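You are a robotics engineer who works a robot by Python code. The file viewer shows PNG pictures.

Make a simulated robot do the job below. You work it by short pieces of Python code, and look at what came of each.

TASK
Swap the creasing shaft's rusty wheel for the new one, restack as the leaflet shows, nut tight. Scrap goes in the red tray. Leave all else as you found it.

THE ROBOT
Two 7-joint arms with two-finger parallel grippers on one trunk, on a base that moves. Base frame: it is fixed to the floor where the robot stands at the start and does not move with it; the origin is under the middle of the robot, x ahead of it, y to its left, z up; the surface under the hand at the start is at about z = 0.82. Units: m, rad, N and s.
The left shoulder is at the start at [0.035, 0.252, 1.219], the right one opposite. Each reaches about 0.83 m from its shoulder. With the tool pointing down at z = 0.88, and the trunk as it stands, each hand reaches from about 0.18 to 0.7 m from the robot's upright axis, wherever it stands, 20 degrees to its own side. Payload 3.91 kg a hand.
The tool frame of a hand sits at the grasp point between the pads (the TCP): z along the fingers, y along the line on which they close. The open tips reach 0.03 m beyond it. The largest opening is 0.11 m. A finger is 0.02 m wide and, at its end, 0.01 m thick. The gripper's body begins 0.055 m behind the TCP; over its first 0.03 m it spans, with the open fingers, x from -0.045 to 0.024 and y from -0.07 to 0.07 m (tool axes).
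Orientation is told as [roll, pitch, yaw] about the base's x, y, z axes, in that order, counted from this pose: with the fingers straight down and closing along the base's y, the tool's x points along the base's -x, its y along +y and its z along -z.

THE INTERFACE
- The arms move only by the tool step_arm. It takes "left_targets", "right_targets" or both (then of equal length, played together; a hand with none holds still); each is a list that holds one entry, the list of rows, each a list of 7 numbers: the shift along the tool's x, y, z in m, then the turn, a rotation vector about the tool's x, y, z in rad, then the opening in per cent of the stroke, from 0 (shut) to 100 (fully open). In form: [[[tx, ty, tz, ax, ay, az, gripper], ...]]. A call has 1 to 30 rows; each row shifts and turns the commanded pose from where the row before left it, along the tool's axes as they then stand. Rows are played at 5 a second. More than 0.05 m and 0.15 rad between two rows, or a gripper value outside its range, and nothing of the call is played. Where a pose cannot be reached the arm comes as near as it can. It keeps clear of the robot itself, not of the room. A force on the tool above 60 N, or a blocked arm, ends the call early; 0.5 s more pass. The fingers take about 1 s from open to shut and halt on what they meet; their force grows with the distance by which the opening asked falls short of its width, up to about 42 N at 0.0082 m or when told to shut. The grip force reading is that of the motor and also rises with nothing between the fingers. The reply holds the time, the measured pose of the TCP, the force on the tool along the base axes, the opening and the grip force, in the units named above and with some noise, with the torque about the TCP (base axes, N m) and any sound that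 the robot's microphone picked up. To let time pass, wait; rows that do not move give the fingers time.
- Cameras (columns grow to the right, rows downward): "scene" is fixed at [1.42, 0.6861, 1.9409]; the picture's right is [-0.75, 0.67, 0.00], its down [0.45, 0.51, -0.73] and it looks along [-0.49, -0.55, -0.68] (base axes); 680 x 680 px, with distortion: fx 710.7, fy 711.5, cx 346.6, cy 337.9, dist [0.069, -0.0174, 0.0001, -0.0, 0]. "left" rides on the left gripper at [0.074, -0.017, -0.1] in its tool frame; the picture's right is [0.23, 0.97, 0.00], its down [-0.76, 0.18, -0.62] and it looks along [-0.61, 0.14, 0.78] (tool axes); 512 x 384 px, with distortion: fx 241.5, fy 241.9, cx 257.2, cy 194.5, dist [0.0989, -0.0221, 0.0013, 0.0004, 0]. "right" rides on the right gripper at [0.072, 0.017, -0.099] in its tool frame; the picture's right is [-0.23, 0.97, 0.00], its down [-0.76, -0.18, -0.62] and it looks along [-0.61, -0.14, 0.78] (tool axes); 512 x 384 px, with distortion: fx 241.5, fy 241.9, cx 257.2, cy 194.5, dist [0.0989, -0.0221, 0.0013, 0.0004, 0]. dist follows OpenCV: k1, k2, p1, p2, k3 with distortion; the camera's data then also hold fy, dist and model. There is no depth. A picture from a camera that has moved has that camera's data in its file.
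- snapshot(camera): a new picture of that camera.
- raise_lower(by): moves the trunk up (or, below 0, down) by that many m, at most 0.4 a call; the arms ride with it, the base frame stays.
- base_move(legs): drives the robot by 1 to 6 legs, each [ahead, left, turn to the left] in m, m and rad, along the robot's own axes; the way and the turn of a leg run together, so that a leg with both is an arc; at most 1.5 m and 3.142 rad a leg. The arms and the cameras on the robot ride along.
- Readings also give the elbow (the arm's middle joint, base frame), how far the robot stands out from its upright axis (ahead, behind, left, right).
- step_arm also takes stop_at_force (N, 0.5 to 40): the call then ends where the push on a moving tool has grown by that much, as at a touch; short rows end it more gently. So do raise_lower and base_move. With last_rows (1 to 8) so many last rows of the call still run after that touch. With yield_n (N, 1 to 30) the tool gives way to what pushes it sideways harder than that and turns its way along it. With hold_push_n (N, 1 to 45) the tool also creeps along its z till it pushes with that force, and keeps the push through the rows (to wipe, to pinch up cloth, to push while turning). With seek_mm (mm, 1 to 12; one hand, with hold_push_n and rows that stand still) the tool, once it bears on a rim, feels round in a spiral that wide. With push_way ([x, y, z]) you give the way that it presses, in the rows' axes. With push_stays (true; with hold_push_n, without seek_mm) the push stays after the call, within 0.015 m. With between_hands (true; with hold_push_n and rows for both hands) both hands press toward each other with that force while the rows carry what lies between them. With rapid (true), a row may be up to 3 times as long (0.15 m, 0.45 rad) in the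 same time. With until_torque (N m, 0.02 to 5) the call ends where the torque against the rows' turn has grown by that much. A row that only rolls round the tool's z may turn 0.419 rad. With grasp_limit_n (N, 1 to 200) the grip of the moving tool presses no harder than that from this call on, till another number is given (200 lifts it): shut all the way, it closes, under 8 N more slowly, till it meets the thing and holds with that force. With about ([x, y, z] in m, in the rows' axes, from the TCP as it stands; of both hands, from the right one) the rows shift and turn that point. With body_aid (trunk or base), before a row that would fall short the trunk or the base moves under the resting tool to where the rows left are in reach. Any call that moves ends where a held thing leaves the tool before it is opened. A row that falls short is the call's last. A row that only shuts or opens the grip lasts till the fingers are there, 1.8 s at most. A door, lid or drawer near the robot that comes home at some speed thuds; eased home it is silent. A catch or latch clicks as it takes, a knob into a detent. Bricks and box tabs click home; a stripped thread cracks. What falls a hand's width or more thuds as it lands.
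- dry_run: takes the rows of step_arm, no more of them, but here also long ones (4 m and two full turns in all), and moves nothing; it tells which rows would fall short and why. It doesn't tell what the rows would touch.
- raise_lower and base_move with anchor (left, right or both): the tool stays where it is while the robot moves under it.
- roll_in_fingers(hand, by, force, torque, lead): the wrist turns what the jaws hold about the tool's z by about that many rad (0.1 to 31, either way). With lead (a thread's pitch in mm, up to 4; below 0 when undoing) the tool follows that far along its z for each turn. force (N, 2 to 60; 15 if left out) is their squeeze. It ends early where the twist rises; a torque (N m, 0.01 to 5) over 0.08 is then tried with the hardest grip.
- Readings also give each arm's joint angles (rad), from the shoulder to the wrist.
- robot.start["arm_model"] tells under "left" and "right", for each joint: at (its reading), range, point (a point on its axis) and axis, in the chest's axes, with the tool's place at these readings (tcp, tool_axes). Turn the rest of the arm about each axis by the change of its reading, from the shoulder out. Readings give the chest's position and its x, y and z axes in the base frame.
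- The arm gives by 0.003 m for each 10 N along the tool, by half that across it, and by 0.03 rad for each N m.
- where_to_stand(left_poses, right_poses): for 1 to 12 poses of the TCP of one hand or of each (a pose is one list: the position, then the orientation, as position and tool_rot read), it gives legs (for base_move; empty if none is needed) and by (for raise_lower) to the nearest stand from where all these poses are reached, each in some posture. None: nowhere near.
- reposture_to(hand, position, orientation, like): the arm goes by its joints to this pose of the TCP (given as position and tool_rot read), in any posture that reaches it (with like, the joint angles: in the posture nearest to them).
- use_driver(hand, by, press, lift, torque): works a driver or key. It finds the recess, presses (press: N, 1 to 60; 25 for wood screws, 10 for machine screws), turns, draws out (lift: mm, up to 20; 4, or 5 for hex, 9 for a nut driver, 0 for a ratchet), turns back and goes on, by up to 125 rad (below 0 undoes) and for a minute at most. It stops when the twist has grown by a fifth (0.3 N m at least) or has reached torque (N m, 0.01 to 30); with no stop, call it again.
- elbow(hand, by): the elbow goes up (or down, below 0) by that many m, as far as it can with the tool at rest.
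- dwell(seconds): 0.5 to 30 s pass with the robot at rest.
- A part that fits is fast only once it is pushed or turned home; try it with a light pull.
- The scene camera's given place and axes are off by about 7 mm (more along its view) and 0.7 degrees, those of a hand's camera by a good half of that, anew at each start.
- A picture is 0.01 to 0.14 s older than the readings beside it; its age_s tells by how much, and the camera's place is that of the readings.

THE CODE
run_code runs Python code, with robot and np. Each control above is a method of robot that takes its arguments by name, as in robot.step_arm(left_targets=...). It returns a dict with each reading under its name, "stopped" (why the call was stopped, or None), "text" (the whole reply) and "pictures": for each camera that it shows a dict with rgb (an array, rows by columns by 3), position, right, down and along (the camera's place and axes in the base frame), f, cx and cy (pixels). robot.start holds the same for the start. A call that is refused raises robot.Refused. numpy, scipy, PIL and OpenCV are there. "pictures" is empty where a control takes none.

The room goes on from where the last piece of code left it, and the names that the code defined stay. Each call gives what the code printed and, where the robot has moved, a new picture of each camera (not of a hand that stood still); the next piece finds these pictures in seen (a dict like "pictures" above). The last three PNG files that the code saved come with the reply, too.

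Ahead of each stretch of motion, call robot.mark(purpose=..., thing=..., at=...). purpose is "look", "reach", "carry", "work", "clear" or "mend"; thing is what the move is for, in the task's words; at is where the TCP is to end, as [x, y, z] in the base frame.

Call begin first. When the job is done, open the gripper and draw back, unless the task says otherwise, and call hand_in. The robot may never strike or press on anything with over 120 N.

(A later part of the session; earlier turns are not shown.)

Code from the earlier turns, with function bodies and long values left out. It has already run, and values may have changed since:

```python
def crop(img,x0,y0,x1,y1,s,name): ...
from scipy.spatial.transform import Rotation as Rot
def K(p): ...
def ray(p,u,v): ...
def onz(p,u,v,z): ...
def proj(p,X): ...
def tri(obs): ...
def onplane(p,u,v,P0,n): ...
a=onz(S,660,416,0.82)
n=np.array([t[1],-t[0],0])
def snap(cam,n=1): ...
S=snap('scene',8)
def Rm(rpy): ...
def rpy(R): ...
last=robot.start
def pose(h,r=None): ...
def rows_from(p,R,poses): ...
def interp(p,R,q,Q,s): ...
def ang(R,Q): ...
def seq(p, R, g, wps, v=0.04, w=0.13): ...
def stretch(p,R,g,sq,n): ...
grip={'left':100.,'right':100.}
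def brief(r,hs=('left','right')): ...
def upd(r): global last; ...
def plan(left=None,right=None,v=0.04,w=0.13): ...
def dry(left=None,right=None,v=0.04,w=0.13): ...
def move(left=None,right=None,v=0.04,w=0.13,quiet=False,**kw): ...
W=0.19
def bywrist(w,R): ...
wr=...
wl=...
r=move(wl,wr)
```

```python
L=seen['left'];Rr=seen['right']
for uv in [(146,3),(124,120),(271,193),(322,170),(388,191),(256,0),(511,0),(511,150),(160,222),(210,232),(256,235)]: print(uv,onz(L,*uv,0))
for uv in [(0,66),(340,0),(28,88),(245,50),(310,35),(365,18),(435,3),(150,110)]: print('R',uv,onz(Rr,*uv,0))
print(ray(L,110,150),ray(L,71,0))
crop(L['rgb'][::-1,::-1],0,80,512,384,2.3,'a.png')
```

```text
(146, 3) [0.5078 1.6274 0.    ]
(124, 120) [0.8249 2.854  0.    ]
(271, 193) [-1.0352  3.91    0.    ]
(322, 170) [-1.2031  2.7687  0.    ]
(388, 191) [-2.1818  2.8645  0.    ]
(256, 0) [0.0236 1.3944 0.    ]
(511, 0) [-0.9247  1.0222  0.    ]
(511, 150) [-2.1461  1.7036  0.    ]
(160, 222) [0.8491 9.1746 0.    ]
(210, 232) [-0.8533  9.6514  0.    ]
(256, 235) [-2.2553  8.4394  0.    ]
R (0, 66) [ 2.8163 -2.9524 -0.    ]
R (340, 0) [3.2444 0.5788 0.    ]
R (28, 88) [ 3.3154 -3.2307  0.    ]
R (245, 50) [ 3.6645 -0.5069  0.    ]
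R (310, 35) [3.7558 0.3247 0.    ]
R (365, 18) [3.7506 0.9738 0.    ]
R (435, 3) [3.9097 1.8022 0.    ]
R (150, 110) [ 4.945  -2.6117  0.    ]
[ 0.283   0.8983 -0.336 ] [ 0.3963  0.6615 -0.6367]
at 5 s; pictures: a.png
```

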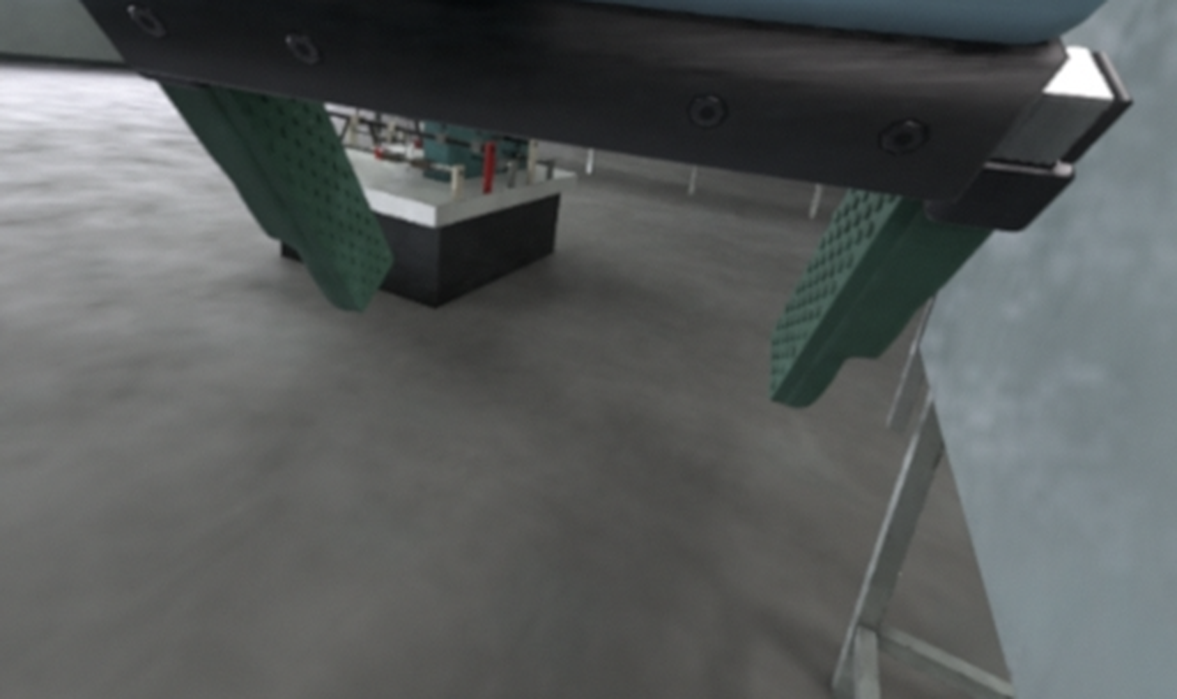

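```python
L=snap('left',4)
crop(L['rgb'][::-1,::-1],330,150,512,384,5,'a.png')
print(L['position'])
for uv in [(71,0),(90,70),(110,150),(104,175),(124,120),(108,168),(105,130)]: print(uv,onplane(L,*uv,a-n*0.02,n),ray(L,*uv))
```

```text
[0.132  0.5656 1.1702]
(71, 0) [0.3287 0.8939 0.8542] [ 0.3963  0.6615 -0.6367]
(90, 70) [0.3421 1.021  0.8602] [ 0.3564  0.7724 -0.5258]
(110, 150) [0.3758 1.3395 0.8807] [ 0.283   0.8983 -0.336 ]
(104, 175) [0.3791 1.3708 0.9502] [ 0.2839  0.925  -0.2527]
(124, 120) [0.3809 1.3876 0.7498] [ 0.2603  0.8597 -0.4396]
(108, 168) [0.3811 1.3896 0.9208] [ 0.278   0.9194 -0.2783]
(105, 130) [0.3638 1.2255 0.874 ] [ 0.3051  0.8688 -0.3899]
at 5 s; pictures: a.png
```

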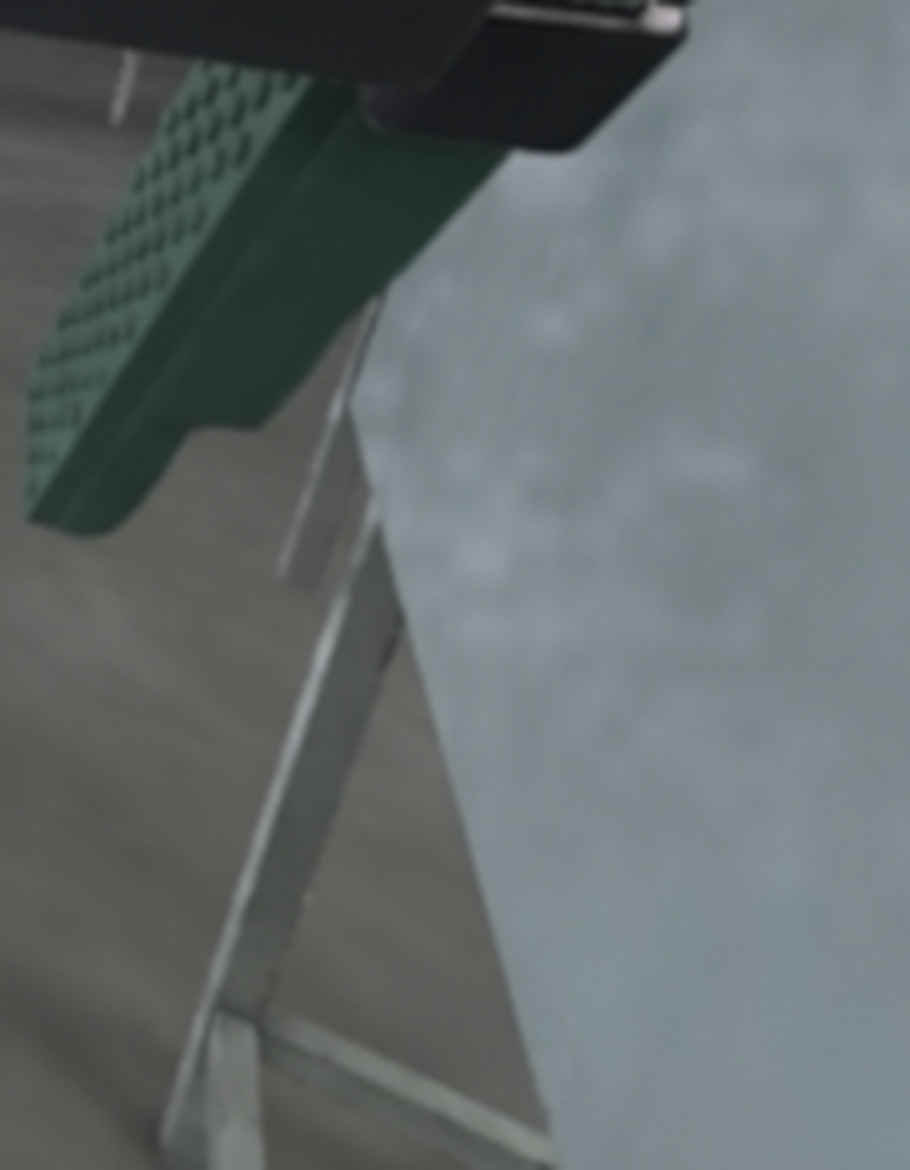

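```python
def fwd(st,legs):
    x,y,h=st;out=[]
    for a_,l_,w_ in legs:
        if abs(w_)<1e-6: dx,dy=a_,l_
        else: dx=(a_*np.sin(w_)-l_*(1-np.cos(w_)))/w_; dy=(a_*(1-np.cos(w_))+l_*np.sin(w_))/w_
        x+=dx*np.cos(h)-dy*np.sin(h);y+=dx*np.sin(h)+dy*np.cos(h);h+=w_;out.append((x,y,h))
    return np.array(out)
def legto(st,tg):
    x,y,h=st;w_=tg[2]-h;d=np.array(tg[:2])-[x,y];d=np.array([d[0]*np.cos(h)+d[1]*np.sin(h),-d[0]*np.sin(h)+d[1]*np.cos(h)])
    if abs(w_)<1e-6: return [float(d[0]),float(d[1]),0.]
    M=np.array([[np.sin(w_),-(1-np.cos(w_))],[1-np.cos(w_),np.sin(w_)]])/w_
    s=np.linalg.solve(M,d);return [float(s[0]),float(s[1]),float(w_)]
def tcp_after(h,st2):
    x,y,hd=last['robot x, y, heading'];p=pose(h)[0];d=Rot.from_euler('z',st2[2]-hd).apply(p-[x,y,0]);return [float(v) for v in d+[st2[0],st2[1],0]]
legs=[[-0.33,0.6,-0.11],[0,1.15,0],[0,0.6,-0.785]]
e=fwd(last['robot x, y, heading'],legs);print(e)
robot.mark(purpose="reach",thing="the front of the shaft bench (driving round the row)",at=tcp_after('right',e[-1]))
r=upd(robot.base_move(legs=legs));print(r['text'])
```

```text
[[-0.2945  0.6164 -0.107 ]
 [-0.1717  1.7599 -0.107 ]
 [ 0.1084  2.2731 -0.892 ]]
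time: 26.1
left_position: [0.7306, 2.5948, 1.1293]
left_tool_rot: [0.002, -0.603, 0.776]
left_ft_force: [0.1, -0.4, 0.2]
left_torque: [0.01, 0.03, -0.01]
left_opening: 0.11
left_finger_force: 0.1
left_joint angles: [-0.97, 0.819, 1.7, 2.229, 0.974, -1.925, 1.347]
left_elbow: [0.4413, 2.7033, 1.1618]
right_position: [0.2083, 1.7426, 1.5762]
right_tool_rot: [-0.001, -0.996, -0.916]
right_ft_force: [-0.1, 0.3, 0.2]
right_torque: [0.02, -0.03, 0.01]
right_opening: 0.11
right_finger_force: 0.0
right_joint angles: [0.037, 2.527, 1.121, 1.382, 1.883, -1.374, 0.675]
right_elbow: [-0.1313, 1.9117, 1.4943]
trunk travel left (down, up): [-0.474, 0.041]
robot x, y, heading: [0.1333, 2.264, -0.919]
stands out: [0.49, 0.28, 0.711, 0.502]
chest position: [0.1401, 2.249, 1.2251]
chest axes: [[0.5827, -0.7615, -0.2837], [0.7943, 0.6076, 0.0006], [0.1719, -0.2257, 0.9589]]
at 26 s; pictures: scene, right, left
```

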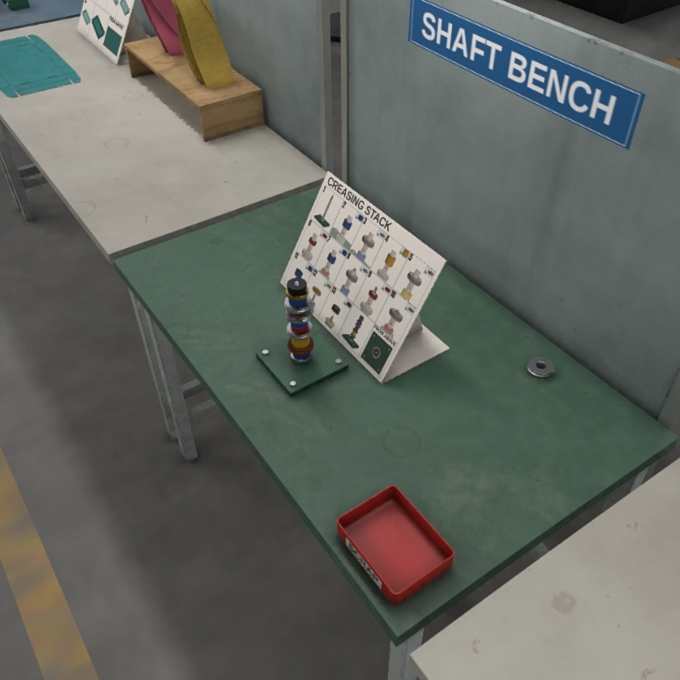

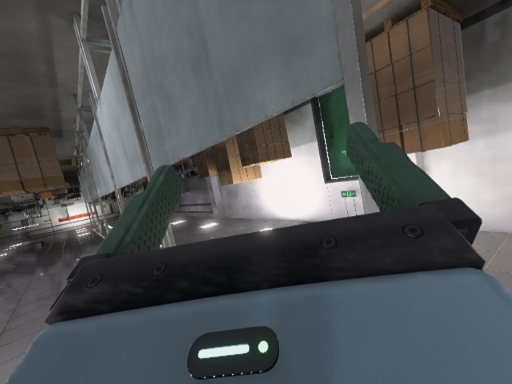

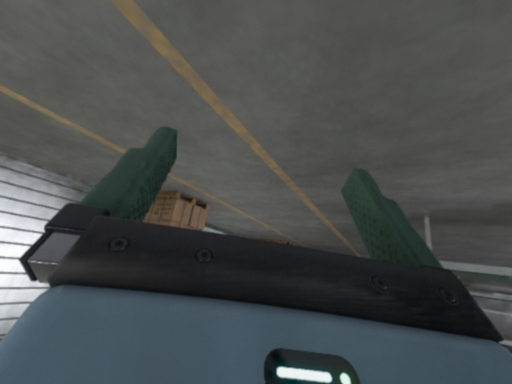

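```python
Rr=seen['right']
print(onplane(Rr,352,30,a-n*0.02,n),onplane(Rr,360,100,a-n*0.02,n),ray(Rr,360,100))
st=last['robot x, y, heading']
tg=[(0.55,2.62,-1.2),(1.35,2.5,-1.95),(1.85,1.9,-2.9)]
legs=[];s=st
for t_ in tg: legs.append(legto(s,t_));s=t_
print(legs)
s=st
for lg in legs:
    for f in np.linspace(0.2,1,5):
        e=fwd(s,[np.array(lg)*f])[0];hp=np.array(tcp_after('right',e));hl=np.array(tcp_after('left',e))
        print(e,'hand',hp[:2],'post',round(np.linalg.norm(hp[:2]-[0.44,1.68]),2),'corner',round(np.linalg.norm(e[:2]-[1.16,1.62]),2),hl[:2])
    s=e
```

```text
[0.4101 1.6633 1.434 ] [0.41   1.6626 1.5081] [ 0.7997 -0.5724 -0.1815]
[[-0.10692821859207197, 0.5393751622785455, -0.2809999999999999], [0.11941519138161837, 0.8195714673437323, -0.75], [0.017726568830112314, 0.8109929772918533, -0.95]]
[ 0.2084  2.3444 -0.9752] hand [0.254  1.8196] post 0.23 corner 1.2 [0.8233 2.6411]
[ 0.2878  2.4204 -1.0314] hand [0.3039 1.8938] post 0.25 corner 1.18 [0.9185 2.6821]
[ 0.3714  2.4918 -1.0876] hand [0.3579 1.9652] post 0.3 corner 1.18 [1.0158 2.7177]
[ 0.4589  2.5584 -1.1438] hand [0.4158 2.0334] post 0.35 corner 1.17 [1.1149 2.7477]
[ 0.55  2.62 -1.2 ] hand [0.4775 2.0983] post 0.42 corner 1.17 [1.2156 2.7722]
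[ 0.7136  2.6449 -1.35  ] hand [0.5639 2.1399] post 0.48 corner 1.12 [1.3945 2.6959]
[ 0.8791  2.6451 -1.5   ] hand [0.6556 2.1681] post 0.53 corner 1.06 [1.5599 2.5938]
[ 1.0428  2.6205 -1.65  ] hand [0.7505 2.1823] post 0.59 corner 1.01 [1.7083 2.4681]
[ 1.2009  2.5718 -1.8   ] hand [0.8464 2.1822] post 0.65 corner 0.95 [1.8362 2.3216]
[ 1.35  2.5  -1.95] hand [0.9413 2.1677] post 0.7 corner 0.9 [1.9408 2.1576]
[ 1.4925  2.4229 -2.14  ] hand [1.0283 2.1738] post 0.77 corner 0.87 [2.0079 1.9751]
[ 1.6178  2.3203 -2.33  ] hand [1.115  2.1633] post 0.83 corner 0.84 [2.0394 1.7832]
[ 1.7215  2.1958 -2.52  ] hand [1.1981 2.1366] post 0.88 corner 0.8 [2.0341 1.5888]
[ 1.7999  2.054  -2.71  ] hand [1.2747 2.0947] post 0.93 corner 0.77 [1.9922 1.3989]
[ 1.85  1.9  -2.9 ] hand [1.3419 2.0392] post 0.97 corner 0.74 [1.9152 1.2203]
at 26 s; pictures: none, as the robot has not moved
```

```python
tg=[(0.55,2.62,-1.2),(1.35,2.5,-1.95),(1.8,2.0,-2.85)]
legs=[];s=st
for t_ in tg: legs.append(legto(s,t_));s=t_
robot.mark(purpose="reach",thing="the front of the shaft bench (driving round the row)",at=tcp_after('right',tg[-1]))
r=upd(robot.base_move(legs=legs));print(r['text'])
```

```text
time: 45.0
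left_position: [1.906, 1.3245, 1.1277]
left_tool_rot: [0.003, -0.601, -1.158]
left_ft_force: [-0.4, -0.5, -0.1]
left_torque: [-0.01, 0.02, 0.0]
left_opening: 0.11
left_finger_force: 0.0
left_joint angles: [-0.97, 0.819, 1.7, 2.229, 0.972, -1.925, 1.347]
left_elbow: [2.1124, 1.5552, 1.1615]
right_position: [1.2963, 2.1175, 1.5763]
right_tool_rot: [-0.001, -0.998, -2.854]
right_ft_force: [-0.9, -0.5, 0.1]
right_torque: [0.06, 0.05, -0.02]
right_opening: 0.11
right_finger_force: 0.1
right_joint angles: [0.037, 2.527, 1.121, 1.382, 1.883, -1.374, 0.675]
right_elbow: [1.5726, 2.3733, 1.4966]
trunk travel left (down, up): [-0.474, 0.041]
robot x, y, heading: [1.8068, 2.0043, -2.851]
stands out: [0.49, 0.28, 0.711, 0.502]
chest position: [1.7929, 1.9986, 1.2248]
chest axes: [[-0.9193, -0.2729, -0.2837], [0.2844, -0.9587, 0.0004], [-0.2721, -0.0803, 0.9589]]
cut short: leg 3
at 45 s; pictures: scene, right, left
```

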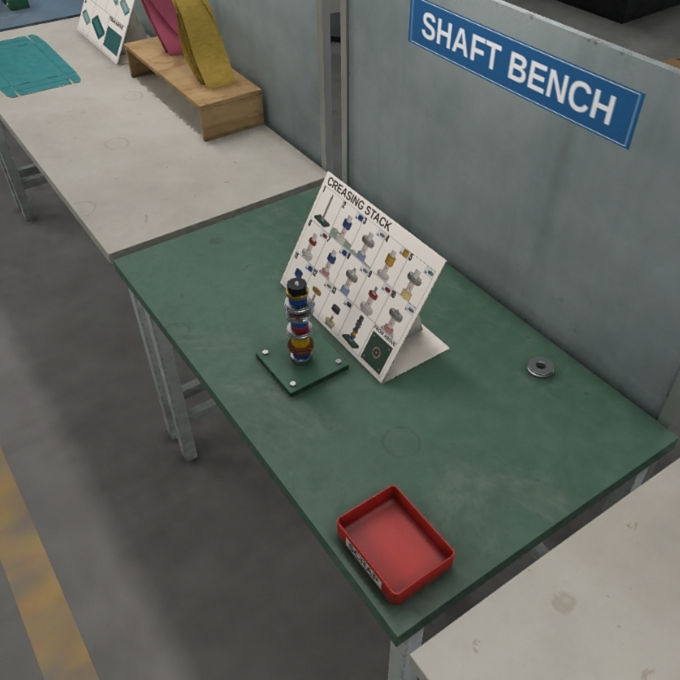

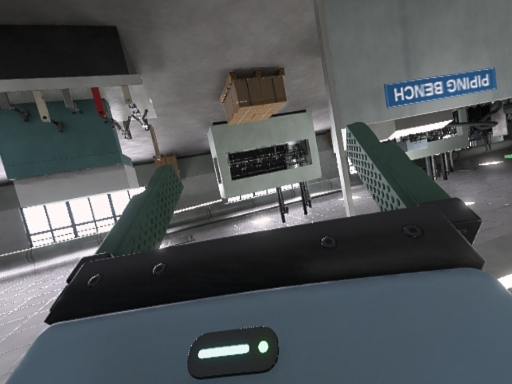

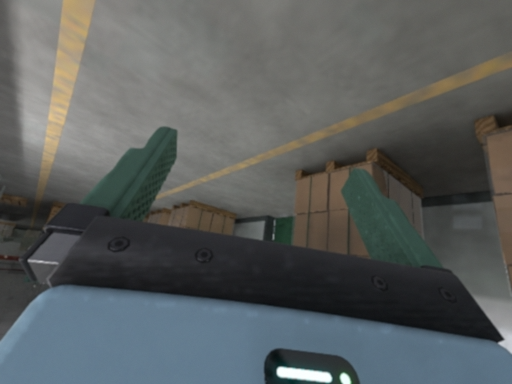

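```python
S=snap('scene',10)
zt=0.82
b1=onz(S,265.3,352.2,zt+0.016);b2=onz(S,292.5,383.4,zt+0.016);b3=onz(S,338.4,361.2,zt+0.016);C=(b1+b3)/2;print(b1,b2,b3,C,np.linalg.norm(b1-b2),np.linalg.norm(b2-b3))
for z in np.arange(0.83,1.08,0.02): print(round(z,3),proj(S,[C[0],C[1],z]), end='; ')
dv=S['position'][:2]-C[:2];dv/=np.linalg.norm(dv)
def zfront(u,v,rad):
    P0=np.array([*(C[:2]+dv*rad),0]);return onplane(S,u,v,P0,np.array([*dv,0]))[2]
def cp(x,y): return 265+x/10-0.5,265+y/10-0.5
print()
for nm,(x,y),rad in [('tip',(318,178),0),('nut top',(320,250),.0185),('nut bot',(322,305),.0185),('wash bot',(325,345),.022),('blue11 bot',(335,435),.018),('w10 bot',(338,485),.027),('red9 bot',(340,532),.018),('w8 bot',(342,580),.027),('blue7 bot',(347,635),.018),('red6 bot',(350,692),.018),('w5 bot',(352,742),.027),('yel bot',(355,835),.018),('rust bot',(358,895),.027),('blue2 bot',(360,945),.018),('collar bot',(362,1000),.023)]:
    print(nm,round(zfront(*cp(x,y),rad),4))
for nm,wpx,z in [('nut',19.6,1.04),('washer',23.2,1.02),('blue',17.8,1.0),('w10',28.5,0.99),('w5',26.5,0.92),('yellow',18,0.9),('rust',26.5,0.88),('collar',22,0.84)]:
    d=(np.array([C[0],C[1],z])-S['position'])@S['along'];print(nm,round(wpx*d/711,4))
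print(onz(S,540.5,365.3,0.832))
```

```text
[ 0.7962 -0.286   0.836 ] [ 0.8105 -0.1707  0.836 ] [ 0.6932 -0.156   0.836 ] [ 0.7447 -0.221   0.836 ] 0.1161616678943578 0.1182374126978725
0.83 [301.7422 358.5778]; 0.85 [301.3536 352.1101]; 0.87 [300.9577 345.5294]; 0.89 [300.5543 338.8327]; 0.91 [300.1431 332.0164]; 0.93 [299.7239 325.0771]; 0.95 [299.2964 318.0112]; 0.97 [298.8604 310.8149]; 0.99 [298.4155 303.4842]; 1.01 [297.9616 296.015 ]; 1.03 [297.4983 288.403 ]; 1.05 [297.0252 280.6436]; 1.07 [296.5422 272.7322]; 
tip 1.0459
nut top 1.0423
nut bot 1.0281
wash bot 1.0205
blue11 bot 0.9932
w10 bot 0.9874
red9 bot 0.9668
w8 bot 0.9615
blue7 bot 0.938
red6 bot 0.9218
w5 bot 0.9157
yel bot 0.88
rust bot 0.8707
blue2 bot 0.8467
collar bot 0.8347
nut 0.0397
washer 0.0474
blue 0.0367
w10 0.059
w5 0.0567
yellow 0.0388
rust 0.0577
collar 0.0487
[0.3685 0.1447 0.832 ]
at 45 s; pictures: none, as the robot has not moved
```

```python
import time
HD=np.pi-0.115
def Rside(az,phi,top=True):
    z=np.array([np.cos(az)*np.cos(phi),np.sin(az)*np.cos(phi),-np.sin(phi)])
    up=np.array([np.cos(az)*np.sin(phi),np.sin(az)*np.sin(phi),np.cos(phi)])
    x=up if top else -up
    return np.stack([x,np.cross(z,x),z],1)
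def P(p,R): return [float(v) for v in list(p)+list(rpy(R))]
NW=np.array([0.372,0.143,0.826]);SH=np.array([0.7447,-0.221])
phi=np.radians(35)
for top in (True,False):
    rp=[P(NW+[0.02,0,0.02],Rside(HD-0.15,phi,top)),P([*SH,0.89],Rside(HD+0.6,phi,top)),P([*SH,1.09],Rside(HD+0.6,phi,top)),P([0.9,0.24,0.86],Rside(HD-0.3,phi,top)),P([0.8,0.0,0.845],Rside(HD+0.4,phi,top))]
    lp=[P([*SH,1.03],Rm([0,0,HD])),P([*SH,1.1],Rm([0,0,HD]))]
    print(robot.where_to_stand(left_poses=lp,right_poses=rp))
AM=robot.start['arm_model']
def fk(h,q):
    m=AM[h];T=np.eye(4);pts=[]
    for i in range(7):
        ax=np.array(m['axis'][i]);ax=ax/np.linalg.norm(ax);pt=np.array(m['point'][i]);pts.append((T@[*pt,1])[:3])
        Ri=Rot.from_rotvec(ax*(q[i]-m['at'][i])).as_matrix();Ti=np.eye(4);Ti[:3,:3]=Ri;Ti[:3,3]=pt-Ri@pt;T=T@Ti
    return (T@[*m['tcp'],1])[:3],T[:3,:3]@np.array(m['tool_axes']).T,np.array(pts)
cp_=np.array(last['chest position']);cR=np.array(last['chest axes']).T
for h in ('left','right'):
    p,R,pts=fk(h,last[h+'_joint angles']);print(cp_+cR@p,rpy(Rot.from_matrix(cR@R).as_matrix()),last[h+'_position'],last[h+'_tool_rot'])
```

```text
{'stopped': None, 'text': 'legs: None\nby: None', 'legs': None, 'by': None, 'pictures': {}}
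{'stopped': None, 'text': 'legs: None\nby: None', 'legs': None, 'by': None, 'pictures': {}}
[1.9044 1.3231 1.1281] [ 0.002  -0.6027 -1.1591] [1.906, 1.3245, 1.1277] [0.003, -0.601, -1.158]
[1.2956 2.1161 1.5773] [-0.0015 -0.998  -2.8501] [1.2963, 2.1175, 1.5763] [-0.001, -0.998, -2.854]
at 45 s; pictures: scene
```

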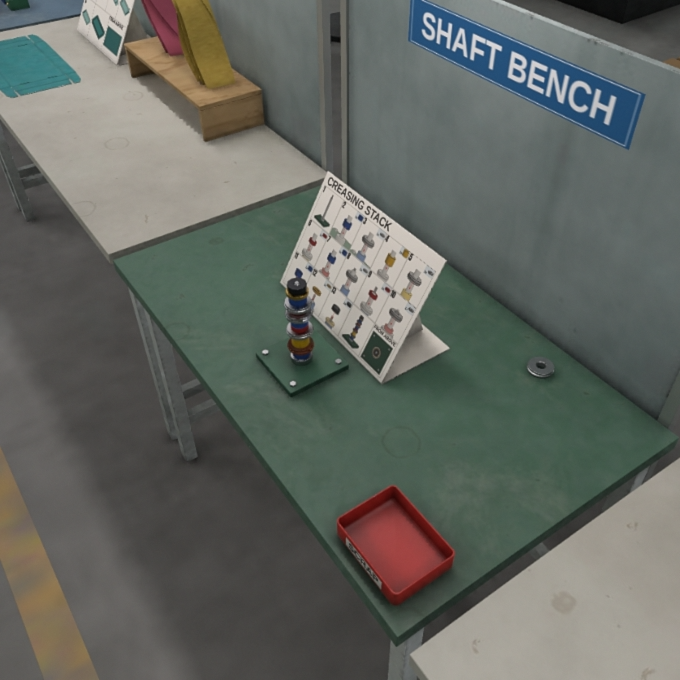

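```python
from scipy.optimize import least_squares
def chest(stand,dz=0.,bow=0.2875,dx=0.0127):
    x,y,h=stand;Rz=Rot.from_euler('z',h).as_matrix()
    return np.array([x,y,1.225+dz])+Rz@[dx,0,0],Rz@Rot.from_euler('y',bow).as_matrix()
def ik(h,ch,p,R,q0,wreg=0.003,wlim=0.0):
    lo,hi=np.array(AM[h]['range']).T
    pc=ch[1].T@(np.array(p)-ch[0]);Rc=ch[1].T@R;q0=np.clip(q0,lo+1e-3,hi-1e-3)
    def f(q):
        a_,b_,_=fk(h,q)
        return np.r_[a_-pc,0.2*Rot.from_matrix(Rc.T@b_).as_rotvec(),wreg*(q-q0),wlim*((q-(lo+hi)/2)/((hi-lo)/2))**5]
    s=least_squares(f,q0,bounds=(lo,hi),max_nfev=60)
    e=np.linalg.norm(f(s.x)[:6]);el=ch[0]+ch[1]@fk(h,s.x)[2][3]
    return s.x,e,el,np.min(np.minimum(s.x-lo,hi-s.x))
stand=(1.27,-0.12,HD)
for top in (True,False):
  for dz,bow in ((0,0.2875),(-0.12,0.4)):
    ch=chest(stand,dz,bow);print('top',top,dz)
    q=np.array([0,0.6,0.5,1.8,0,0,0.]);
    best=None
    for q7 in (-2.5,0,2.5):
      for q5 in (-1.5,0,1.5):
        s=ik('right',ch,[0.78,-0.2,0.89],Rside(HD+0.6,phi,top),np.array([0,0.6,0.5,1.8,q5,0,q7]),0.0005,0.004)
        if s[1]<0.003: print('   ',s[0].round(2),s[2].round(2),round(s[3],2))
```

```text
top True 0
    [ 1.9  -0.17 -2.32  1.6  -2.86  0.87  2.1 ] [0.94 0.1  1.21] 0.0
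    [ 1.17  0.1  -1.48  1.6   0.08 -1.03 -2.05] [1.01 0.17 1.01] 0.5
    [ 1.18  0.1  -1.49  1.6   0.08 -1.02 -2.04] [1.01 0.17 1.01] 0.5
    [ 1.9  -0.17 -2.33  1.6  -2.86  0.87  2.1 ] [0.94 0.09 1.21] 0.0
    [ 1.25  0.1  -1.57  1.6   0.1  -1.02 -1.95] [0.99 0.17 1.03] 0.5
top True -0.12
    [ 1.93  0.08 -1.83  1.79 -2.67  1.07  1.52] [0.94 0.17 1.08] 0.19
    [ 1.56  0.11 -1.46  1.79  0.34 -1.23 -2.02] [0.96 0.18 0.97] 0.51
    [ 1.58  0.11 -1.48  1.79  0.35 -1.22 -2.  ] [0.96 0.18 0.97] 0.51
    [ 1.96  0.07 -1.86  1.79 -2.66  1.05  1.56] [0.94 0.17 1.09] 0.2
    [ 1.66  0.12 -1.55  1.79  0.38 -1.19 -1.92] [0.95 0.18 0.99] 0.52
top False 0
    [ 1.91 -0.17 -2.33  1.6  -2.86  0.87 -1.03] [0.94 0.09 1.21] 0.0
    [ 0.83 -0.   -1.08  1.6  -0.04 -1.03  0.64] [1.08 0.13 0.94] 0.4
    [ 0.84  0.   -1.09  1.6  -0.04 -1.03  0.65] [1.08 0.13 0.94] 0.4
    [ 0.9   0.03 -1.16  1.6  -0.02 -1.03  0.73] [1.07 0.14 0.95] 0.43
    [ 0.91  0.04 -1.18  1.6  -0.01 -1.03  0.75] [1.06 0.14 0.96] 0.44
    [ 0.93  0.04 -1.2   1.6  -0.   -1.03  0.78] [1.06 0.14 0.96] 0.44
    [ 1.05  0.08 -1.34  1.6   0.04 -1.03  0.94] [1.03 0.16 0.98] 0.48
top False -0.12
    [ 1.98  0.07 -1.87  1.79 -2.66  1.04 -1.57] [0.94 0.17 1.09] 0.2
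    [ 1.22  0.01 -1.12  1.79  0.17 -1.32  0.73] [1.02 0.14 0.88] 0.41
    [ 1.24  0.02 -1.14  1.79  0.18 -1.32  0.76] [1.01 0.14 0.88] 0.42
    [ 1.28  0.04 -1.19  1.79  0.21 -1.31  0.81] [1.   0.15 0.89] 0.44
    [ 1.32  0.05 -1.22  1.79  0.23 -1.3   0.85] [1.   0.15 0.9 ] 0.45
    [ 1.35  0.07 -1.26  1.79  0.25 -1.29  0.89] [0.99 0.16 0.91] 0.47
    [ 1.47  0.1  -1.38  1.79  0.3  -1.26  1.03] [0.97 0.17 0.94] 0.5
at 45 s; pictures: none, as the robot has not moved
```

```python
def iksw(h,ch,p,R,sw,q0):
    # sw: elbow swivel, 0 = straight down, + = outward
    lo,hi=np.array(AM[h]['range']).T;sg=1 if h=='left' else -1
    pc=ch[1].T@(np.array(p)-ch[0]);Rc=ch[1].T@R;dn=ch[1].T@[0,0,-1.]
    def f(q):
        a_,b_,pts=fk(h,q);u=pts[5]-pts[1];u/=np.linalg.norm(u);d=dn-u*(dn@u);d/=np.linalg.norm(d);o=np.cross(u,d)*sg
        e=pts[3]-pts[1];an=np.arctan2(e@o,e@d)
        return np.r_[a_-pc,0.2*Rot.from_matrix(Rc.T@b_).as_rotvec(),0.05*((an-sw+np.pi)%(2*np.pi)-np.pi)]
    s=least_squares(f,np.clip(q0,lo+.01,hi-.01),bounds=(lo,hi),max_nfev=40)
    return s.x,np.linalg.norm(f(s.x)[:6]),ch[0]+ch[1]@fk(h,s.x)[2][3],np.min(np.minimum(s.x-lo,hi-s.x))
def show(h,ch,name,p,R,q0,sws=(0.6,1.1,1.6)):
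    for sw in sws:
        s=iksw(h,ch,p,R,sw,q0);print('%-8s sw%.1f'%(name,sw),s[0].round(2),'err %.3f'%s[1],s[2].round(2),'m %.2f'%s[3])
stand=(1.27,-0.12,HD);ch=chest(stand,-0.08,0.36)
for top in (True,):
    q0=np.array([0.5,0.9,-0.7,1.7,0.5,-1,-2.2 if top else 0.7])
    for nm,p,az in (('low',[0.765,-0.21,0.89],0.55),('high',[0.765,-0.21,1.09],0.55),('park',[0.80,-0.03,0.845],0.3),('park2',[0.70,0.1,0.845],0.1),('tray',[0.91,0.23,0.87],-0.1),('new',NW+[0.02,0,0.02],-0.15)):
        show('right',ch,nm,p,Rside(HD+az,phi,top),q0)
show('left',ch,'nut',[*SH,1.03],Rm([0,0,HD]),np.array([0.39,1.8,0.39,2.2,2.1,-1.67,0.97]),(1.1,1.6,2.0))
```

```text
low      sw0.6 [ 1.06 -0.06 -1.07  1.66  0.03 -1.24 -2.46] err 0.000 [1.04 0.11 0.89] m 0.34
low      sw1.1 [ 1.39  0.05 -1.43  1.66  0.22 -1.19 -2.06] err 0.000 [0.98 0.15 0.97] m 0.45
low      sw1.6 [ 1.74  0.04 -1.8   1.66  0.37 -1.08 -1.66] err 0.000 [0.94 0.15 1.07] m 0.44
high     sw0.6 [ 1.38 -0.23 -0.85  1.73  0.24 -1.65 -2.56] err 0.000 [0.98 0.07 0.99] m 0.17
high     sw1.1 [ 1.69 -0.03 -1.15  1.73  0.55 -1.5  -2.2 ] err 0.000 [0.94 0.13 1.07] m 0.37
high     sw1.6 [ 2.04  0.06 -1.5   1.73  0.8  -1.25 -1.88] err 0.000 [0.94 0.16 1.18] m 0.46
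park     sw0.6 [ 0.78  0.31 -0.91  2.03 -0.08 -1.28 -2.39] err 0.000 [1.13 0.23 0.85] m 0.48
park     sw1.1 [ 1.19  0.49 -1.36  2.03  0.03 -1.29 -1.94] err 0.000 [1.05 0.29 0.93] m 0.48
park     sw1.6 [ 1.65  0.47 -1.87  2.03  0.14 -1.25 -1.48] err 0.000 [0.99 0.29 1.04] m 0.48
park2    sw0.6 [ 0.84  0.35 -0.63  1.77  0.04 -1.14 -2.51] err 0.000 [1.11 0.25 0.87] m 0.49
park2    sw1.1 [ 1.16  0.59 -1.11  1.77  0.15 -1.1  -2.07] err 0.000 [1.07 0.32 0.94] m 0.75
park2    sw1.6 [ 1.61  0.65 -1.71  1.77  0.23 -1.02 -1.62] err 0.000 [1.02 0.34 1.04] m 0.75
tray     sw0.6 [ 0.12  0.51 -0.07  2.47  0.04 -1.27 -2.6 ] err 0.000 [1.33 0.29 0.85] m 0.04
tray     sw1.1 [ 0.25  0.95 -0.37  2.47  0.01 -1.26 -2.09] err 0.000 [1.29 0.4  0.93] m 0.04
tray     sw1.6 [ 1.03  1.28 -1.29  2.47 -0.03 -1.26 -1.58] err 0.000 [1.22 0.45 1.05] m 0.04
new      sw0.6 [ 1.57 -0.11 -0.34  0.19 -0.24 -0.39 -2.49] err 0.100 [0.95 0.13 1.05] m 0.15
new      sw1.1 [ 1.59 -0.07 -0.8   0.19  0.11 -0.39 -2.37] err 0.100 [0.95 0.13 1.05] m 0.15
new      sw1.6 [ 1.63 -0.05 -1.27  0.19  0.48 -0.38 -2.26] err 0.100 [0.95 0.13 1.05] m 0.15
nut      sw1.1 [-1.15  2.57  1.74  1.6   1.63 -1.75  1.03] err 0.005 [ 0.9  -0.49  1.16] m 0.00
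nut      sw1.6 [-1.04  2.57  1.57  1.59  1.71 -1.65  1.02] err 0.003 [ 0.9  -0.49  1.19] m 0.00
nut      sw2.0 [-0.84  2.57  1.29  1.62  1.87 -1.46  0.98] err 0.008 [ 0.92 -0.49  1.24] m 0.00
at 45 s; pictures: none, as the robot has not moved
```

```python
TH=-0.115;eu=np.array([np.cos(TH),np.sin(TH),0]);ev=np.array([-np.sin(TH),np.cos(TH),0]);ez=np.array([0,0,1.])
def uv(u,v,z=0): return eu*u+ev*v+ez*z
def touv(p): return np.array([np.array(p[:2])@eu[:2],np.array(p[:2])@ev[:2]])
print('edge',touv(onz(S,114,261,.82)),touv(onz(S,398,638,.82)),'shaft',touv(SH),'new',touv(NW),'leaf',touv(onz(S,382,382,.82)),touv(onz(S,449,348,.82)),touv(onz(S,281,283,.82)))
print('tray',[touv(onz(S,*x,.86)) for x in [(337,521),(393,485),(455,553),(396,596)]])
print('plate',[touv(onz(S,*x,.832)) for x in [(256,353),(291,392),(348,364)]])
def grasp(pt,az,phi=phi,e=0.022):
    R=Rside(HD+az,phi,True);return np.array(pt)-R[:,2]*e,R
for (u,v,dpsi,dz,bow) in ((1.25,-0.05,0.45,0,0.2875),(1.25,-0.05,0.45,-0.08,0.36)):
    ch=chest((*uv(u,v)[:2],HD+dpsi),dz,bow);print(u,v,dpsi,dz)
    q0=np.array([0.5,0.9,-0.7,1.7,0.5,-1,-2.2])
    for nm,p,az in (('low',[*SH,0.875],1.0),('high',[*SH,1.07],1.0),('park',uv(0.72,0.05,0.826),0.6),('park2',uv(0.6,0.2,0.826),0.1),('tray',uv(0.87,0.34,0.84),-0.3),('new',NW,0.0)):
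        show('right',ch,nm,*grasp(p,az),q0,(0.8,1.3))
    show('left',ch,'nut',[*SH,1.03],Rm([0,0,HD]),np.array([1.5,0.6,1.5,1.6,0,-1.2,0.]),(1.1,1.6,2.0))
    show('left',ch,'nut',[*SH,1.03],Rm([0,0,HD]),np.array([0.39,1.8,0.39,2.2,2.1,-1.67,0.97]),(1.6,))
```

```text
edge [ 0.9639 -0.7278] [0.9723 0.4748] shaft [ 0.7651 -0.1341] new [0.3531 0.1847] leaf [0.6565 0.0183] [0.4672 0.0211] [ 0.6569 -0.4019]
tray [array([0.9463, 0.2675]), array([0.8203, 0.2645]), array([0.8189, 0.4312]), array([0.9464, 0.4339])]
plate [array([ 0.8402, -0.2063]), array([ 0.8387, -0.0606]), array([ 0.692 , -0.0594])]
1.25 -0.05 0.45 0
low      sw0.8 [ 0.46  0.63 -0.62  2.11  0.35 -0.88 -2.81] err 0.000 [1.   0.18 0.95] m 0.19
low      sw1.3 [ 0.92  0.89 -1.22  2.11  0.16 -0.76 -2.21] err 0.000 [0.91 0.21 1.04] m 0.41
high     sw0.8 [ 0.88  0.65 -0.53  2.38  0.67 -1.42 -2.67] err 0.000 [0.9  0.16 1.01] m 0.14
high     sw1.3 [ 1.35  0.96 -1.1   2.38  0.71 -1.11 -2.28] err 0.000 [0.86 0.22 1.13] m 0.14
park     sw0.8 [-0.06  0.56 -0.05  2.11  0.31 -0.73 -2.89] err 0.000 [1.13 0.22 0.94] m 0.11
park     sw1.3 [ 0.07  0.97 -0.42  2.11 -0.02 -0.66 -2.19] err 0.000 [1.05 0.29 1.02] m 0.40
park2    sw0.8 [ 0.08  0.58  0.15  1.83  0.17 -0.79 -2.6 ] err 0.000 [1.09 0.22 0.94] m 0.40
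park2    sw1.3 [ 0.09  0.96 -0.19  1.83  0.02 -0.75 -2.01] err 0.000 [1.04 0.29 1.02] m 0.68
tray     sw0.8 [-0.51 -0.23  0.74  2.37  0.26 -0.67 -3.  ] err 0.001 [1.35 0.06 0.97] m 0.00
tray     sw1.3 [-0.75  0.09  0.53  2.37 -0.16 -0.64 -2.31] err 0.000 [1.36 0.17 1.03] m 0.14
new      sw0.8 [ 1.28  0.48 -0.48  0.2   0.59 -0.25 -3.  ] err 0.003 [0.82 0.08 1.08] m 0.00
new      sw1.3 [ 1.31  0.51 -0.87  0.19  0.86 -0.23 -2.89] err 0.003 [0.82 0.08 1.08] m 0.11
nut      sw1.1 [ 1.64 -0.27 -1.21  1.03  1.16 -1.81  0.76] err 0.000 [ 0.96 -0.43  1.16] m 0.13
nut      sw1.6 [ 1.87 -0.23 -1.59  1.03  1.6  -1.56  0.8 ] err 0.000 [ 0.95 -0.45  1.22] m 0.17
nut      sw2.0 [ 2.06 -0.26 -1.9   1.03  1.95 -1.36  0.76] err 0.000 [ 0.96 -0.44  1.27] m 0.14
nut      sw1.6 [-1.15  2.57  1.39  1.99  1.56 -0.87  0.98] err 0.194 [ 1.06 -0.69  1.25] m 0.00
1.25 -0.05 0.45 -0.08
low      sw0.8 [ 0.66  0.65 -0.57  2.26  0.46 -1.11 -2.77] err 0.000 [0.96 0.18 0.88] m 0.24
low      sw1.3 [ 1.13  0.94 -1.17  2.26  0.37 -0.92 -2.26] err 0.000 [0.89 0.22 0.99] m 0.25
high     sw0.8 [ 1.22  0.63 -0.51  2.36  0.85 -1.59 -2.58] err 0.000 [0.85 0.13 0.98] m 0.15
high     sw1.3 [ 1.66  0.95 -1.07  2.36  0.96 -1.22 -2.29] err 0.000 [0.84 0.21 1.1 ] m 0.15
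park     sw0.8 [ 0.06  0.63  0.04  2.31  0.39 -0.97 -2.85] err 0.000 [1.11 0.24 0.87] m 0.16
park     sw1.3 [ 0.13  1.06 -0.26  2.31  0.19 -0.83 -2.27] err 0.000 [1.04 0.31 0.97] m 0.20
park2    sw0.8 [ 0.18  0.66  0.23  2.02  0.28 -1.01 -2.62] err 0.000 [1.07 0.24 0.88] m 0.38
park2    sw1.3 [ 0.11  1.06 -0.02  2.02  0.22 -0.9  -2.1 ] err 0.000 [1.04 0.31 0.97] m 0.50
tray     sw0.8 [-0.46 -0.16  0.87  2.51  0.43 -0.8  -3.  ] err 0.023 [1.35 0.08 0.9 ] m 0.00
tray     sw1.3 [-0.73  0.09  0.71  2.51  0.13 -0.68 -2.47] err 0.023 [1.37 0.18 0.96] m 0.00
new      sw0.8 [ 1.21  0.65 -0.44  0.77  0.4  -0.63 -2.71] err 0.000 [0.85 0.14 0.98] m 0.29
new      sw1.3 [ 1.36  0.79 -1.01  0.77  0.61 -0.53 -2.41] err 0.000 [0.84 0.17 1.02] m 0.60
nut      sw1.1 [ 1.85 -0.3  -1.11  0.98  1.22 -1.92  0.75] err 0.000 [ 0.96 -0.43  1.13] m 0.09
nut      sw1.6 [ 2.07 -0.24 -1.5   0.98  1.66 -1.68  0.78] err 0.000 [ 0.96 -0.44  1.18] m 0.16
nut      sw2.0 [ 2.26 -0.26 -1.81  0.98  2.01 -1.49  0.73] err 0.000 [ 0.97 -0.43  1.23] m 0.14
nut      sw1.6 [-1.09  2.57  1.57  1.98  1.62 -1.    0.97] err 0.190 [ 1.06 -0.69  1.17] m 0.00
at 45 s; pictures: none, as the robot has not moved
```

```python
F=(*uv(1.25,-0.04)[:2],HD+0.35)
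def carry(p,R,s1,s2):
    Rz=Rot.from_euler('z',s2[2]-s1[2]).as_matrix();return Rz@(np.array(p)-[s1[0],s1[1],0])+[s2[0],s2[1],0],Rz@R
az=1.0;dirv=np.array([np.cos(HD+az),np.sin(HD+az),0])
pr,Rr_=np.array([*SH,1.03])-dirv*0.19,Rside(HD+az,np.radians(12))
pl,Rl_=uv(0.83,-0.19,1.15),Rm([0,0,HD])
ch=chest(F)
show('right',ch,'pre',pr,Rr_,np.array([0.5,0.9,-0.7,1.7,0.5,-1,-2.2]),(0.8,1.2,1.5))
show('left',ch,'pre',pl,Rl_,np.array([1.5,0.6,-1.2,1.6,1.4,-1.2,0.8]),(1.3,1.7,2.1))
for u,v,d in ((1.25,-0.04,0.35),(1.27,-0.1,0.35),(1.27,-0.14,0.35),(1.3,-0.1,0.2)):
    ch=chest((*uv(u,v)[:2],HD+d));print(u,v,d)
    show('right',ch,'pre',pr,Rr_,np.array([0.5,0.9,-0.7,1.7,0.5,-1,-2.2]),(1.2,))
    for az_ in (0.6,0.9):
        show('right',ch,'high',*grasp([*SH,1.07],az_),np.array([0.5,0.9,-0.7,1.7,0.5,-1,-2.2]),(1.2,))
    show('right',ch,'tray',*grasp(uv(0.87,0.34,0.84),-0.3),np.array([0.,0.9,-0.,1.7,0.,-1,-2.2]),(1.2,))
    show('right',ch,'new',*grasp(NW,-0.1),np.array([0.5,0.9,-0.7,1.7,0.5,-1,-2.2]),(1.2,))
    show('left',ch,'nut',[*SH,1.03],Rl_,np.array([1.5,0.6,-1.2,1.6,1.4,-1.2,0.8]),(1.7,))
```

```text
pre      sw0.8 [-0.15  0.86 -0.11  2.51  0.58 -0.34 -3.  ] err 0.026 [1.15 0.31 1.01] m 0.00
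pre      sw1.2 [-0.16  0.96 -0.11  2.51  0.5  -0.28 -2.87] err 0.025 [1.14 0.33 1.03] m 0.00
pre      sw1.5 [-0.02  1.23 -0.36  2.51 -0.52 -0.28 -1.75] err 0.025 [1.08 0.36 1.1 ] m 0.00
pre      sw1.3 [ 1.86  0.15 -1.21  1.54  1.56 -1.93  1.04] err 0.000 [ 0.95 -0.53  1.23] m 0.07
pre      sw1.7 [ 2.13  0.2  -1.56  1.54  1.84 -1.65  1.  ] err 0.000 [ 0.96 -0.55  1.31] m 0.36
pre      sw2.1 [ 2.4   0.16 -1.9   1.54  2.12 -1.38  0.89] err 0.000 [ 0.99 -0.53  1.38] m 0.56
1.25 -0.04 0.35
pre      sw1.2 [-0.16  0.96 -0.11  2.51  0.5  -0.28 -2.87] err 0.025 [1.14 0.33 1.03] m 0.00
high     sw1.2 [ 1.41  0.6  -1.2   2.3   0.43 -1.58 -1.95] err 0.000 [0.85 0.15 1.1 ] m 0.21
high     sw1.2 [ 1.35  0.74 -1.11  2.29  0.62 -1.25 -2.26] err 0.000 [0.87 0.2  1.1 ] m 0.22
tray     sw1.2 [-0.68  0.27  0.38  2.38 -0.27 -0.76 -2.19] err 0.000 [1.36 0.21 1.02] m 0.13
new      sw1.2 [ 1.32  0.32 -0.33  0.19 -0.01 -0.29 -2.58] err 0.023 [0.84 0.08 1.08] m 0.15
nut      sw1.7 [ 1.93 -0.06 -1.67  1.2   1.68 -1.5   0.9 ] err 0.000 [ 0.93 -0.47  1.24] m 0.34
1.27 -0.1 0.35
pre      sw1.2 [-0.49  1.05  0.26  2.51  0.75 -0.17 -3.  ] err 0.010 [1.18 0.3  1.09] m 0.00
high     sw1.2 [ 1.31  0.8  -1.07  2.38  0.49 -1.47 -2.05] err 0.000 [0.89 0.15 1.1 ] m 0.14
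high     sw1.2 [ 1.22  0.92 -0.94  2.33  0.73 -1.15 -2.4 ] err 0.000 [0.92 0.19 1.1 ] m 0.18
tray     sw1.2 [-0.64  0.27  0.58  2.27  0.04 -0.66 -2.43] err 0.000 [1.37 0.15 1.01] m 0.25
new      sw1.2 [ 1.33  0.44 -0.66  0.19  0.47 -0.25 -2.72] err 0.042 [0.86 0.05 1.08] m 0.15
nut      sw1.7 [ 1.92 -0.28 -1.67  0.92  1.69 -1.51  0.84] err 0.000 [ 0.95 -0.45  1.23] m 0.12
1.27 -0.14 0.35
pre      sw1.2 [ 2.28  2.04 -2.57  2.51  0.82 -0.03 -3.  ] err 0.008 [1.19 0.28 1.14] m 0.00
high     sw1.2 [ 1.2   0.92 -0.95  2.45  0.53 -1.42 -2.1 ] err 0.000 [0.92 0.15 1.1 ] m 0.07
high     sw1.2 [ 1.07  1.03 -0.78  2.38  0.81 -1.1  -2.49] err 0.000 [0.95 0.19 1.1 ] m 0.13
tray     sw1.2 [-0.62  0.26  0.7   2.19  0.26 -0.6  -2.62] err 0.000 [1.36 0.11 1.01] m 0.33
new      sw1.2 [ 1.33  0.5  -0.75  0.19  0.71 -0.22 -2.87] err 0.045 [0.86 0.03 1.08] m 0.14
nut      sw1.7 [ 1.91 -0.4  -1.67  0.78  1.69 -1.52  0.83] err 0.001 [ 0.95 -0.45  1.23] m 0.00
1.3 -0.1 0.2
pre      sw1.2 [ 0.15  1.12 -0.26  2.39  0.84 -0.29 -3.  ] err 0.003 [1.19 0.29 1.06] m 0.00
high     sw1.2 [ 1.41  0.63 -1.16  2.15  0.54 -1.32 -2.16] err 0.000 [0.95 0.15 1.11] m 0.36
high     sw1.2 [ 1.38  0.73 -1.09  2.09  0.82 -1.04 -2.54] err 0.000 [0.97 0.18 1.11] m 0.42
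tray     sw1.2 [-0.45  0.64  0.31  2.18 -0.07 -0.8  -2.15] err 0.000 [1.36 0.22 1.01] m 0.33
new      sw1.2 [ 1.38  0.28 -0.63  0.19  0.33 -0.24 -2.7 ] err 0.100 [0.92 0.05 1.09] m 0.15
nut      sw1.7 [ 1.92 -0.12 -1.68  0.96  1.68 -1.51  0.87] err 0.000 [ 0.94 -0.46  1.24] m 0.28
at 45 s; pictures: none, as the robot has not moved
```

```python
F=(*uv(1.31,-0.06)[:2],HD+0.17);ch=chest(F)
az=0.85;dirv=np.array([np.cos(HD+az),np.sin(HD+az),0])
pr,Rr_=np.array([*SH,1.0])-dirv*0.16,Rside(HD+az,np.radians(18))
pl,Rl_=uv(0.84,-0.19,1.15),Rm([0,0,HD])
sr=iksw('right',ch,pr,Rr_,1.2,np.array([0.5,0.9,-0.7,1.7,0.5,-1,-2.2]));sl=iksw('left',ch,pl,Rl_,1.8,np.array([1.5,0.6,-1.2,1.6,1.4,-1.2,0.8]))
print(sr,sl,touv(pr),touv(pr+Rr_@[0.072,0.017,-0.099]),(pr+Rr_@[0.072,0.017,-0.099])[2])
st=last['robot x, y, heading']
pr1,Rr1=carry(pr,Rr_,F,st);pl1,Rl1=carry(pl,Rl_,F,st)
print(pr1,pl1)
assert sr[1]<0.002 and sl[1]<0.002
robot.mark(purpose="reach",thing="the stack (right hand to its side-on ready posture)",at=[float(x) for x in pr1])
r=upd(robot.reposture_to(hand='right',position=[float(x) for x in pr1],orientation=[float(x) for x in rpy(Rr1)],like=[float(x) for x in sr[0]]));brief(r,['right'])
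robot.mark(purpose="reach",thing="the nut (left hand to its top-down ready posture)",at=[float(x) for x in pl1])
r=upd(robot.reposture_to(hand='left',position=[float(x) for x in pl1],orientation=[float(x) for x in rpy(Rl1)],like=[float(x) for x in sl[0]]));print(r['text'])
```

```text
(array([ 0.7703,  0.9501, -0.9782,  2.361 ,  0.0818, -0.6636, -2.2574]), np.float64(5.47050137885994e-10), array([1.1207, 0.2895, 1.0377]), np.float64(0.15229592633304012)) (array([ 2.2028,  0.2975, -1.6896,  1.4906,  1.8997, -1.5836,  1.0055]), np.float64(5.1497436610758135e-09), array([ 0.9718, -0.5492,  1.3264]), np.float64(0.4235454429756511)) [ 0.8707 -0.0139] [0.9054 0.0514] 1.0990687516163709
[1.3652 1.9972 1.    ] [1.3559 1.8187 1.15  ]
Traceback (most recent call last):
  File "code19", line 13, in <module>
    r=upd(robot.reposture_to(hand='right',position=[float(x) for x in pr1],orientation=[float(x) for x in rpy(Rr1)],like=[float(x) for x in sr[0]]));brief(r,['right'])
          ~~~~~~~~~~~~~~~~~~^^^^^^^^^^^^^^^^^^^^^^^^^^^^^^^^^^^^^^^^^^^^^^^^^^^^^^^^^^^^^^^^^^^^^^^^^^^^^^^^^^^^^^^^^^^^^^^^^^^^^^^^^^^^^^^^^^^^^^^
Refused: it found no way there; nothing moved
at 45 s; pictures: scene
```

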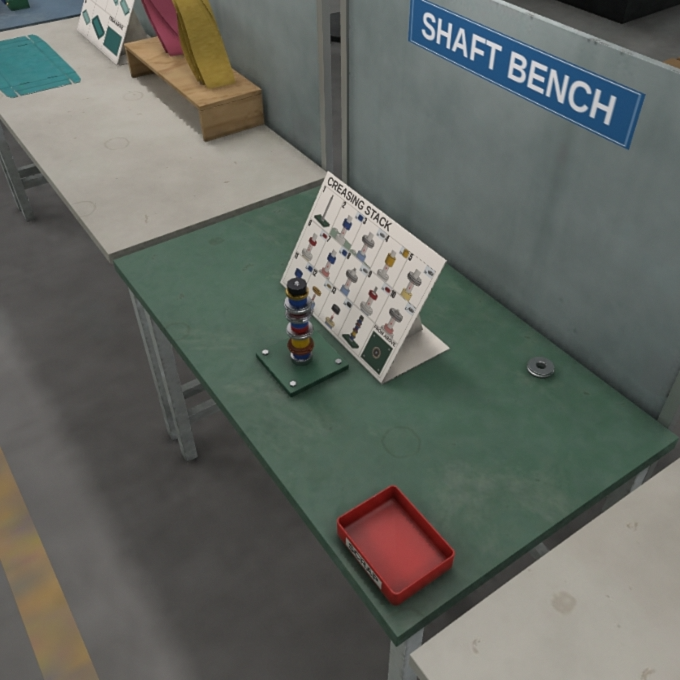

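```python
def chnow(): return np.array(last['chest position']),np.array(last['chest axes']).T
def jpath(h,qa,qb,n=8):
    c=chnow();pa=fk(h,qa)[0];pb=fk(h,qb)[0];x,y,hd=last['robot x, y, heading'];Rz=Rot.from_euler('z',-hd).as_matrix()
    for s in np.linspace(0,1,n+1):
        q=np.array(qa)*(1-s)+np.array(qb)*s;p,R,pts=fk(h,q);u=(pb-pa)/np.linalg.norm(pb-pa);d=(p-pa)-u*((p-pa)@u)
        print(round(s,2),(Rz@(c[0]+c[1]@p-[x,y,0])).round(2),'dev %.2f'%np.linalg.norm(d),'z',(Rz@c[1]@R[:,2]).round(2),'x',(Rz@c[1]@R[:,0]).round(2),'elb',(Rz@(c[0]+c[1]@pts[3]-[x,y,0])).round(2))
jpath('right',last['right_joint angles'],sr[0]);jpath('left',last['left_joint angles'],sl[0])
```

```text
0.0 [ 0.46 -0.25  1.58] dev 0.00 z [ 0.84 -0.   -0.54] x [-0.54 -0.   -0.84] elb [ 0.12 -0.42  1.49]
0.12 [ 0.48 -0.4   1.53] dev 0.15 z [ 0.85 -0.24 -0.48] x [-0.53 -0.29 -0.79] elb [ 0.09 -0.48  1.46]
0.25 [ 0.49 -0.52  1.46] dev 0.29 z [ 0.8  -0.39 -0.47] x [-0.6  -0.57 -0.56] elb [ 0.07 -0.52  1.41]
0.38 [ 0.49 -0.58  1.35] dev 0.38 z [ 0.75 -0.44 -0.48] x [-0.59 -0.78 -0.2 ] elb [ 0.06 -0.56  1.35]
0.5 [ 0.5  -0.59  1.23] dev 0.41 z [ 0.75 -0.4  -0.52] x [-0.37 -0.91  0.18] elb [ 0.06 -0.58  1.28]
0.62 [ 0.51 -0.53  1.11] dev 0.38 z [ 0.79 -0.27 -0.55] x [ 0.03 -0.88  0.48] elb [ 0.06 -0.58  1.21]
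0.75 [ 0.51 -0.42  1.03] dev 0.30 z [ 0.84 -0.03 -0.54] x [ 0.41 -0.61  0.68] elb [ 0.08 -0.57  1.14]
0.88 [ 0.49 -0.27  0.99] dev 0.16 z [ 0.84  0.27 -0.46] x [ 0.52 -0.17  0.84] elb [ 0.11 -0.55  1.08]
1.0 [ 0.43 -0.12  1.  ] dev 0.00 z [ 0.74  0.6  -0.31] x [0.24 0.19 0.95] elb [ 0.15 -0.51  1.04]
0.0 [0.1  0.68 1.13] dev 0.00 z [-0.07  0.56 -0.82] x [ 0.1  -0.82 -0.57] elb [-0.16  0.52  1.16]
0.12 [0.15 0.63 1.  ] dev 0.13 z [ 0.09  0.17 -0.98] x [ 0.04 -0.98 -0.17] elb [-0.13  0.5   1.07]
0.25 [0.26 0.53 0.93] dev 0.21 z [ 0.23 -0.23 -0.95] x [-0.18 -0.96  0.19] elb [-0.06  0.48  0.99]
0.38 [0.37 0.4  0.93] dev 0.23 z [ 0.23 -0.56 -0.8 ] x [-0.51 -0.77  0.39] elb [0.04 0.46 0.96]
0.5 [0.44 0.26 0.98] dev 0.18 z [ 0.09 -0.73 -0.68] x [-0.8  -0.46  0.39] elb [0.15 0.43 0.96]
0.62 [0.47 0.14 1.05] dev 0.10 z [-0.1  -0.73 -0.68] x [-0.95 -0.14  0.29] elb [0.25 0.4  1.01]
0.75 [0.46 0.05 1.09] dev 0.06 z [-0.21 -0.56 -0.8 ] x [-0.98  0.11  0.17] elb [0.32 0.37 1.1 ]
0.88 [0.46 0.02 1.12] dev 0.05 z [-0.16 -0.3  -0.94] x [-0.97  0.22  0.1 ] elb [0.36 0.34 1.21]
1.0 [0.49 0.05 1.15] dev 0.00 z [-0.  0. -1.] x [-0.99  0.17  0.  ] elb [0.34 0.32 1.33]
at 45 s; pictures: none, as the robot has not moved
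```

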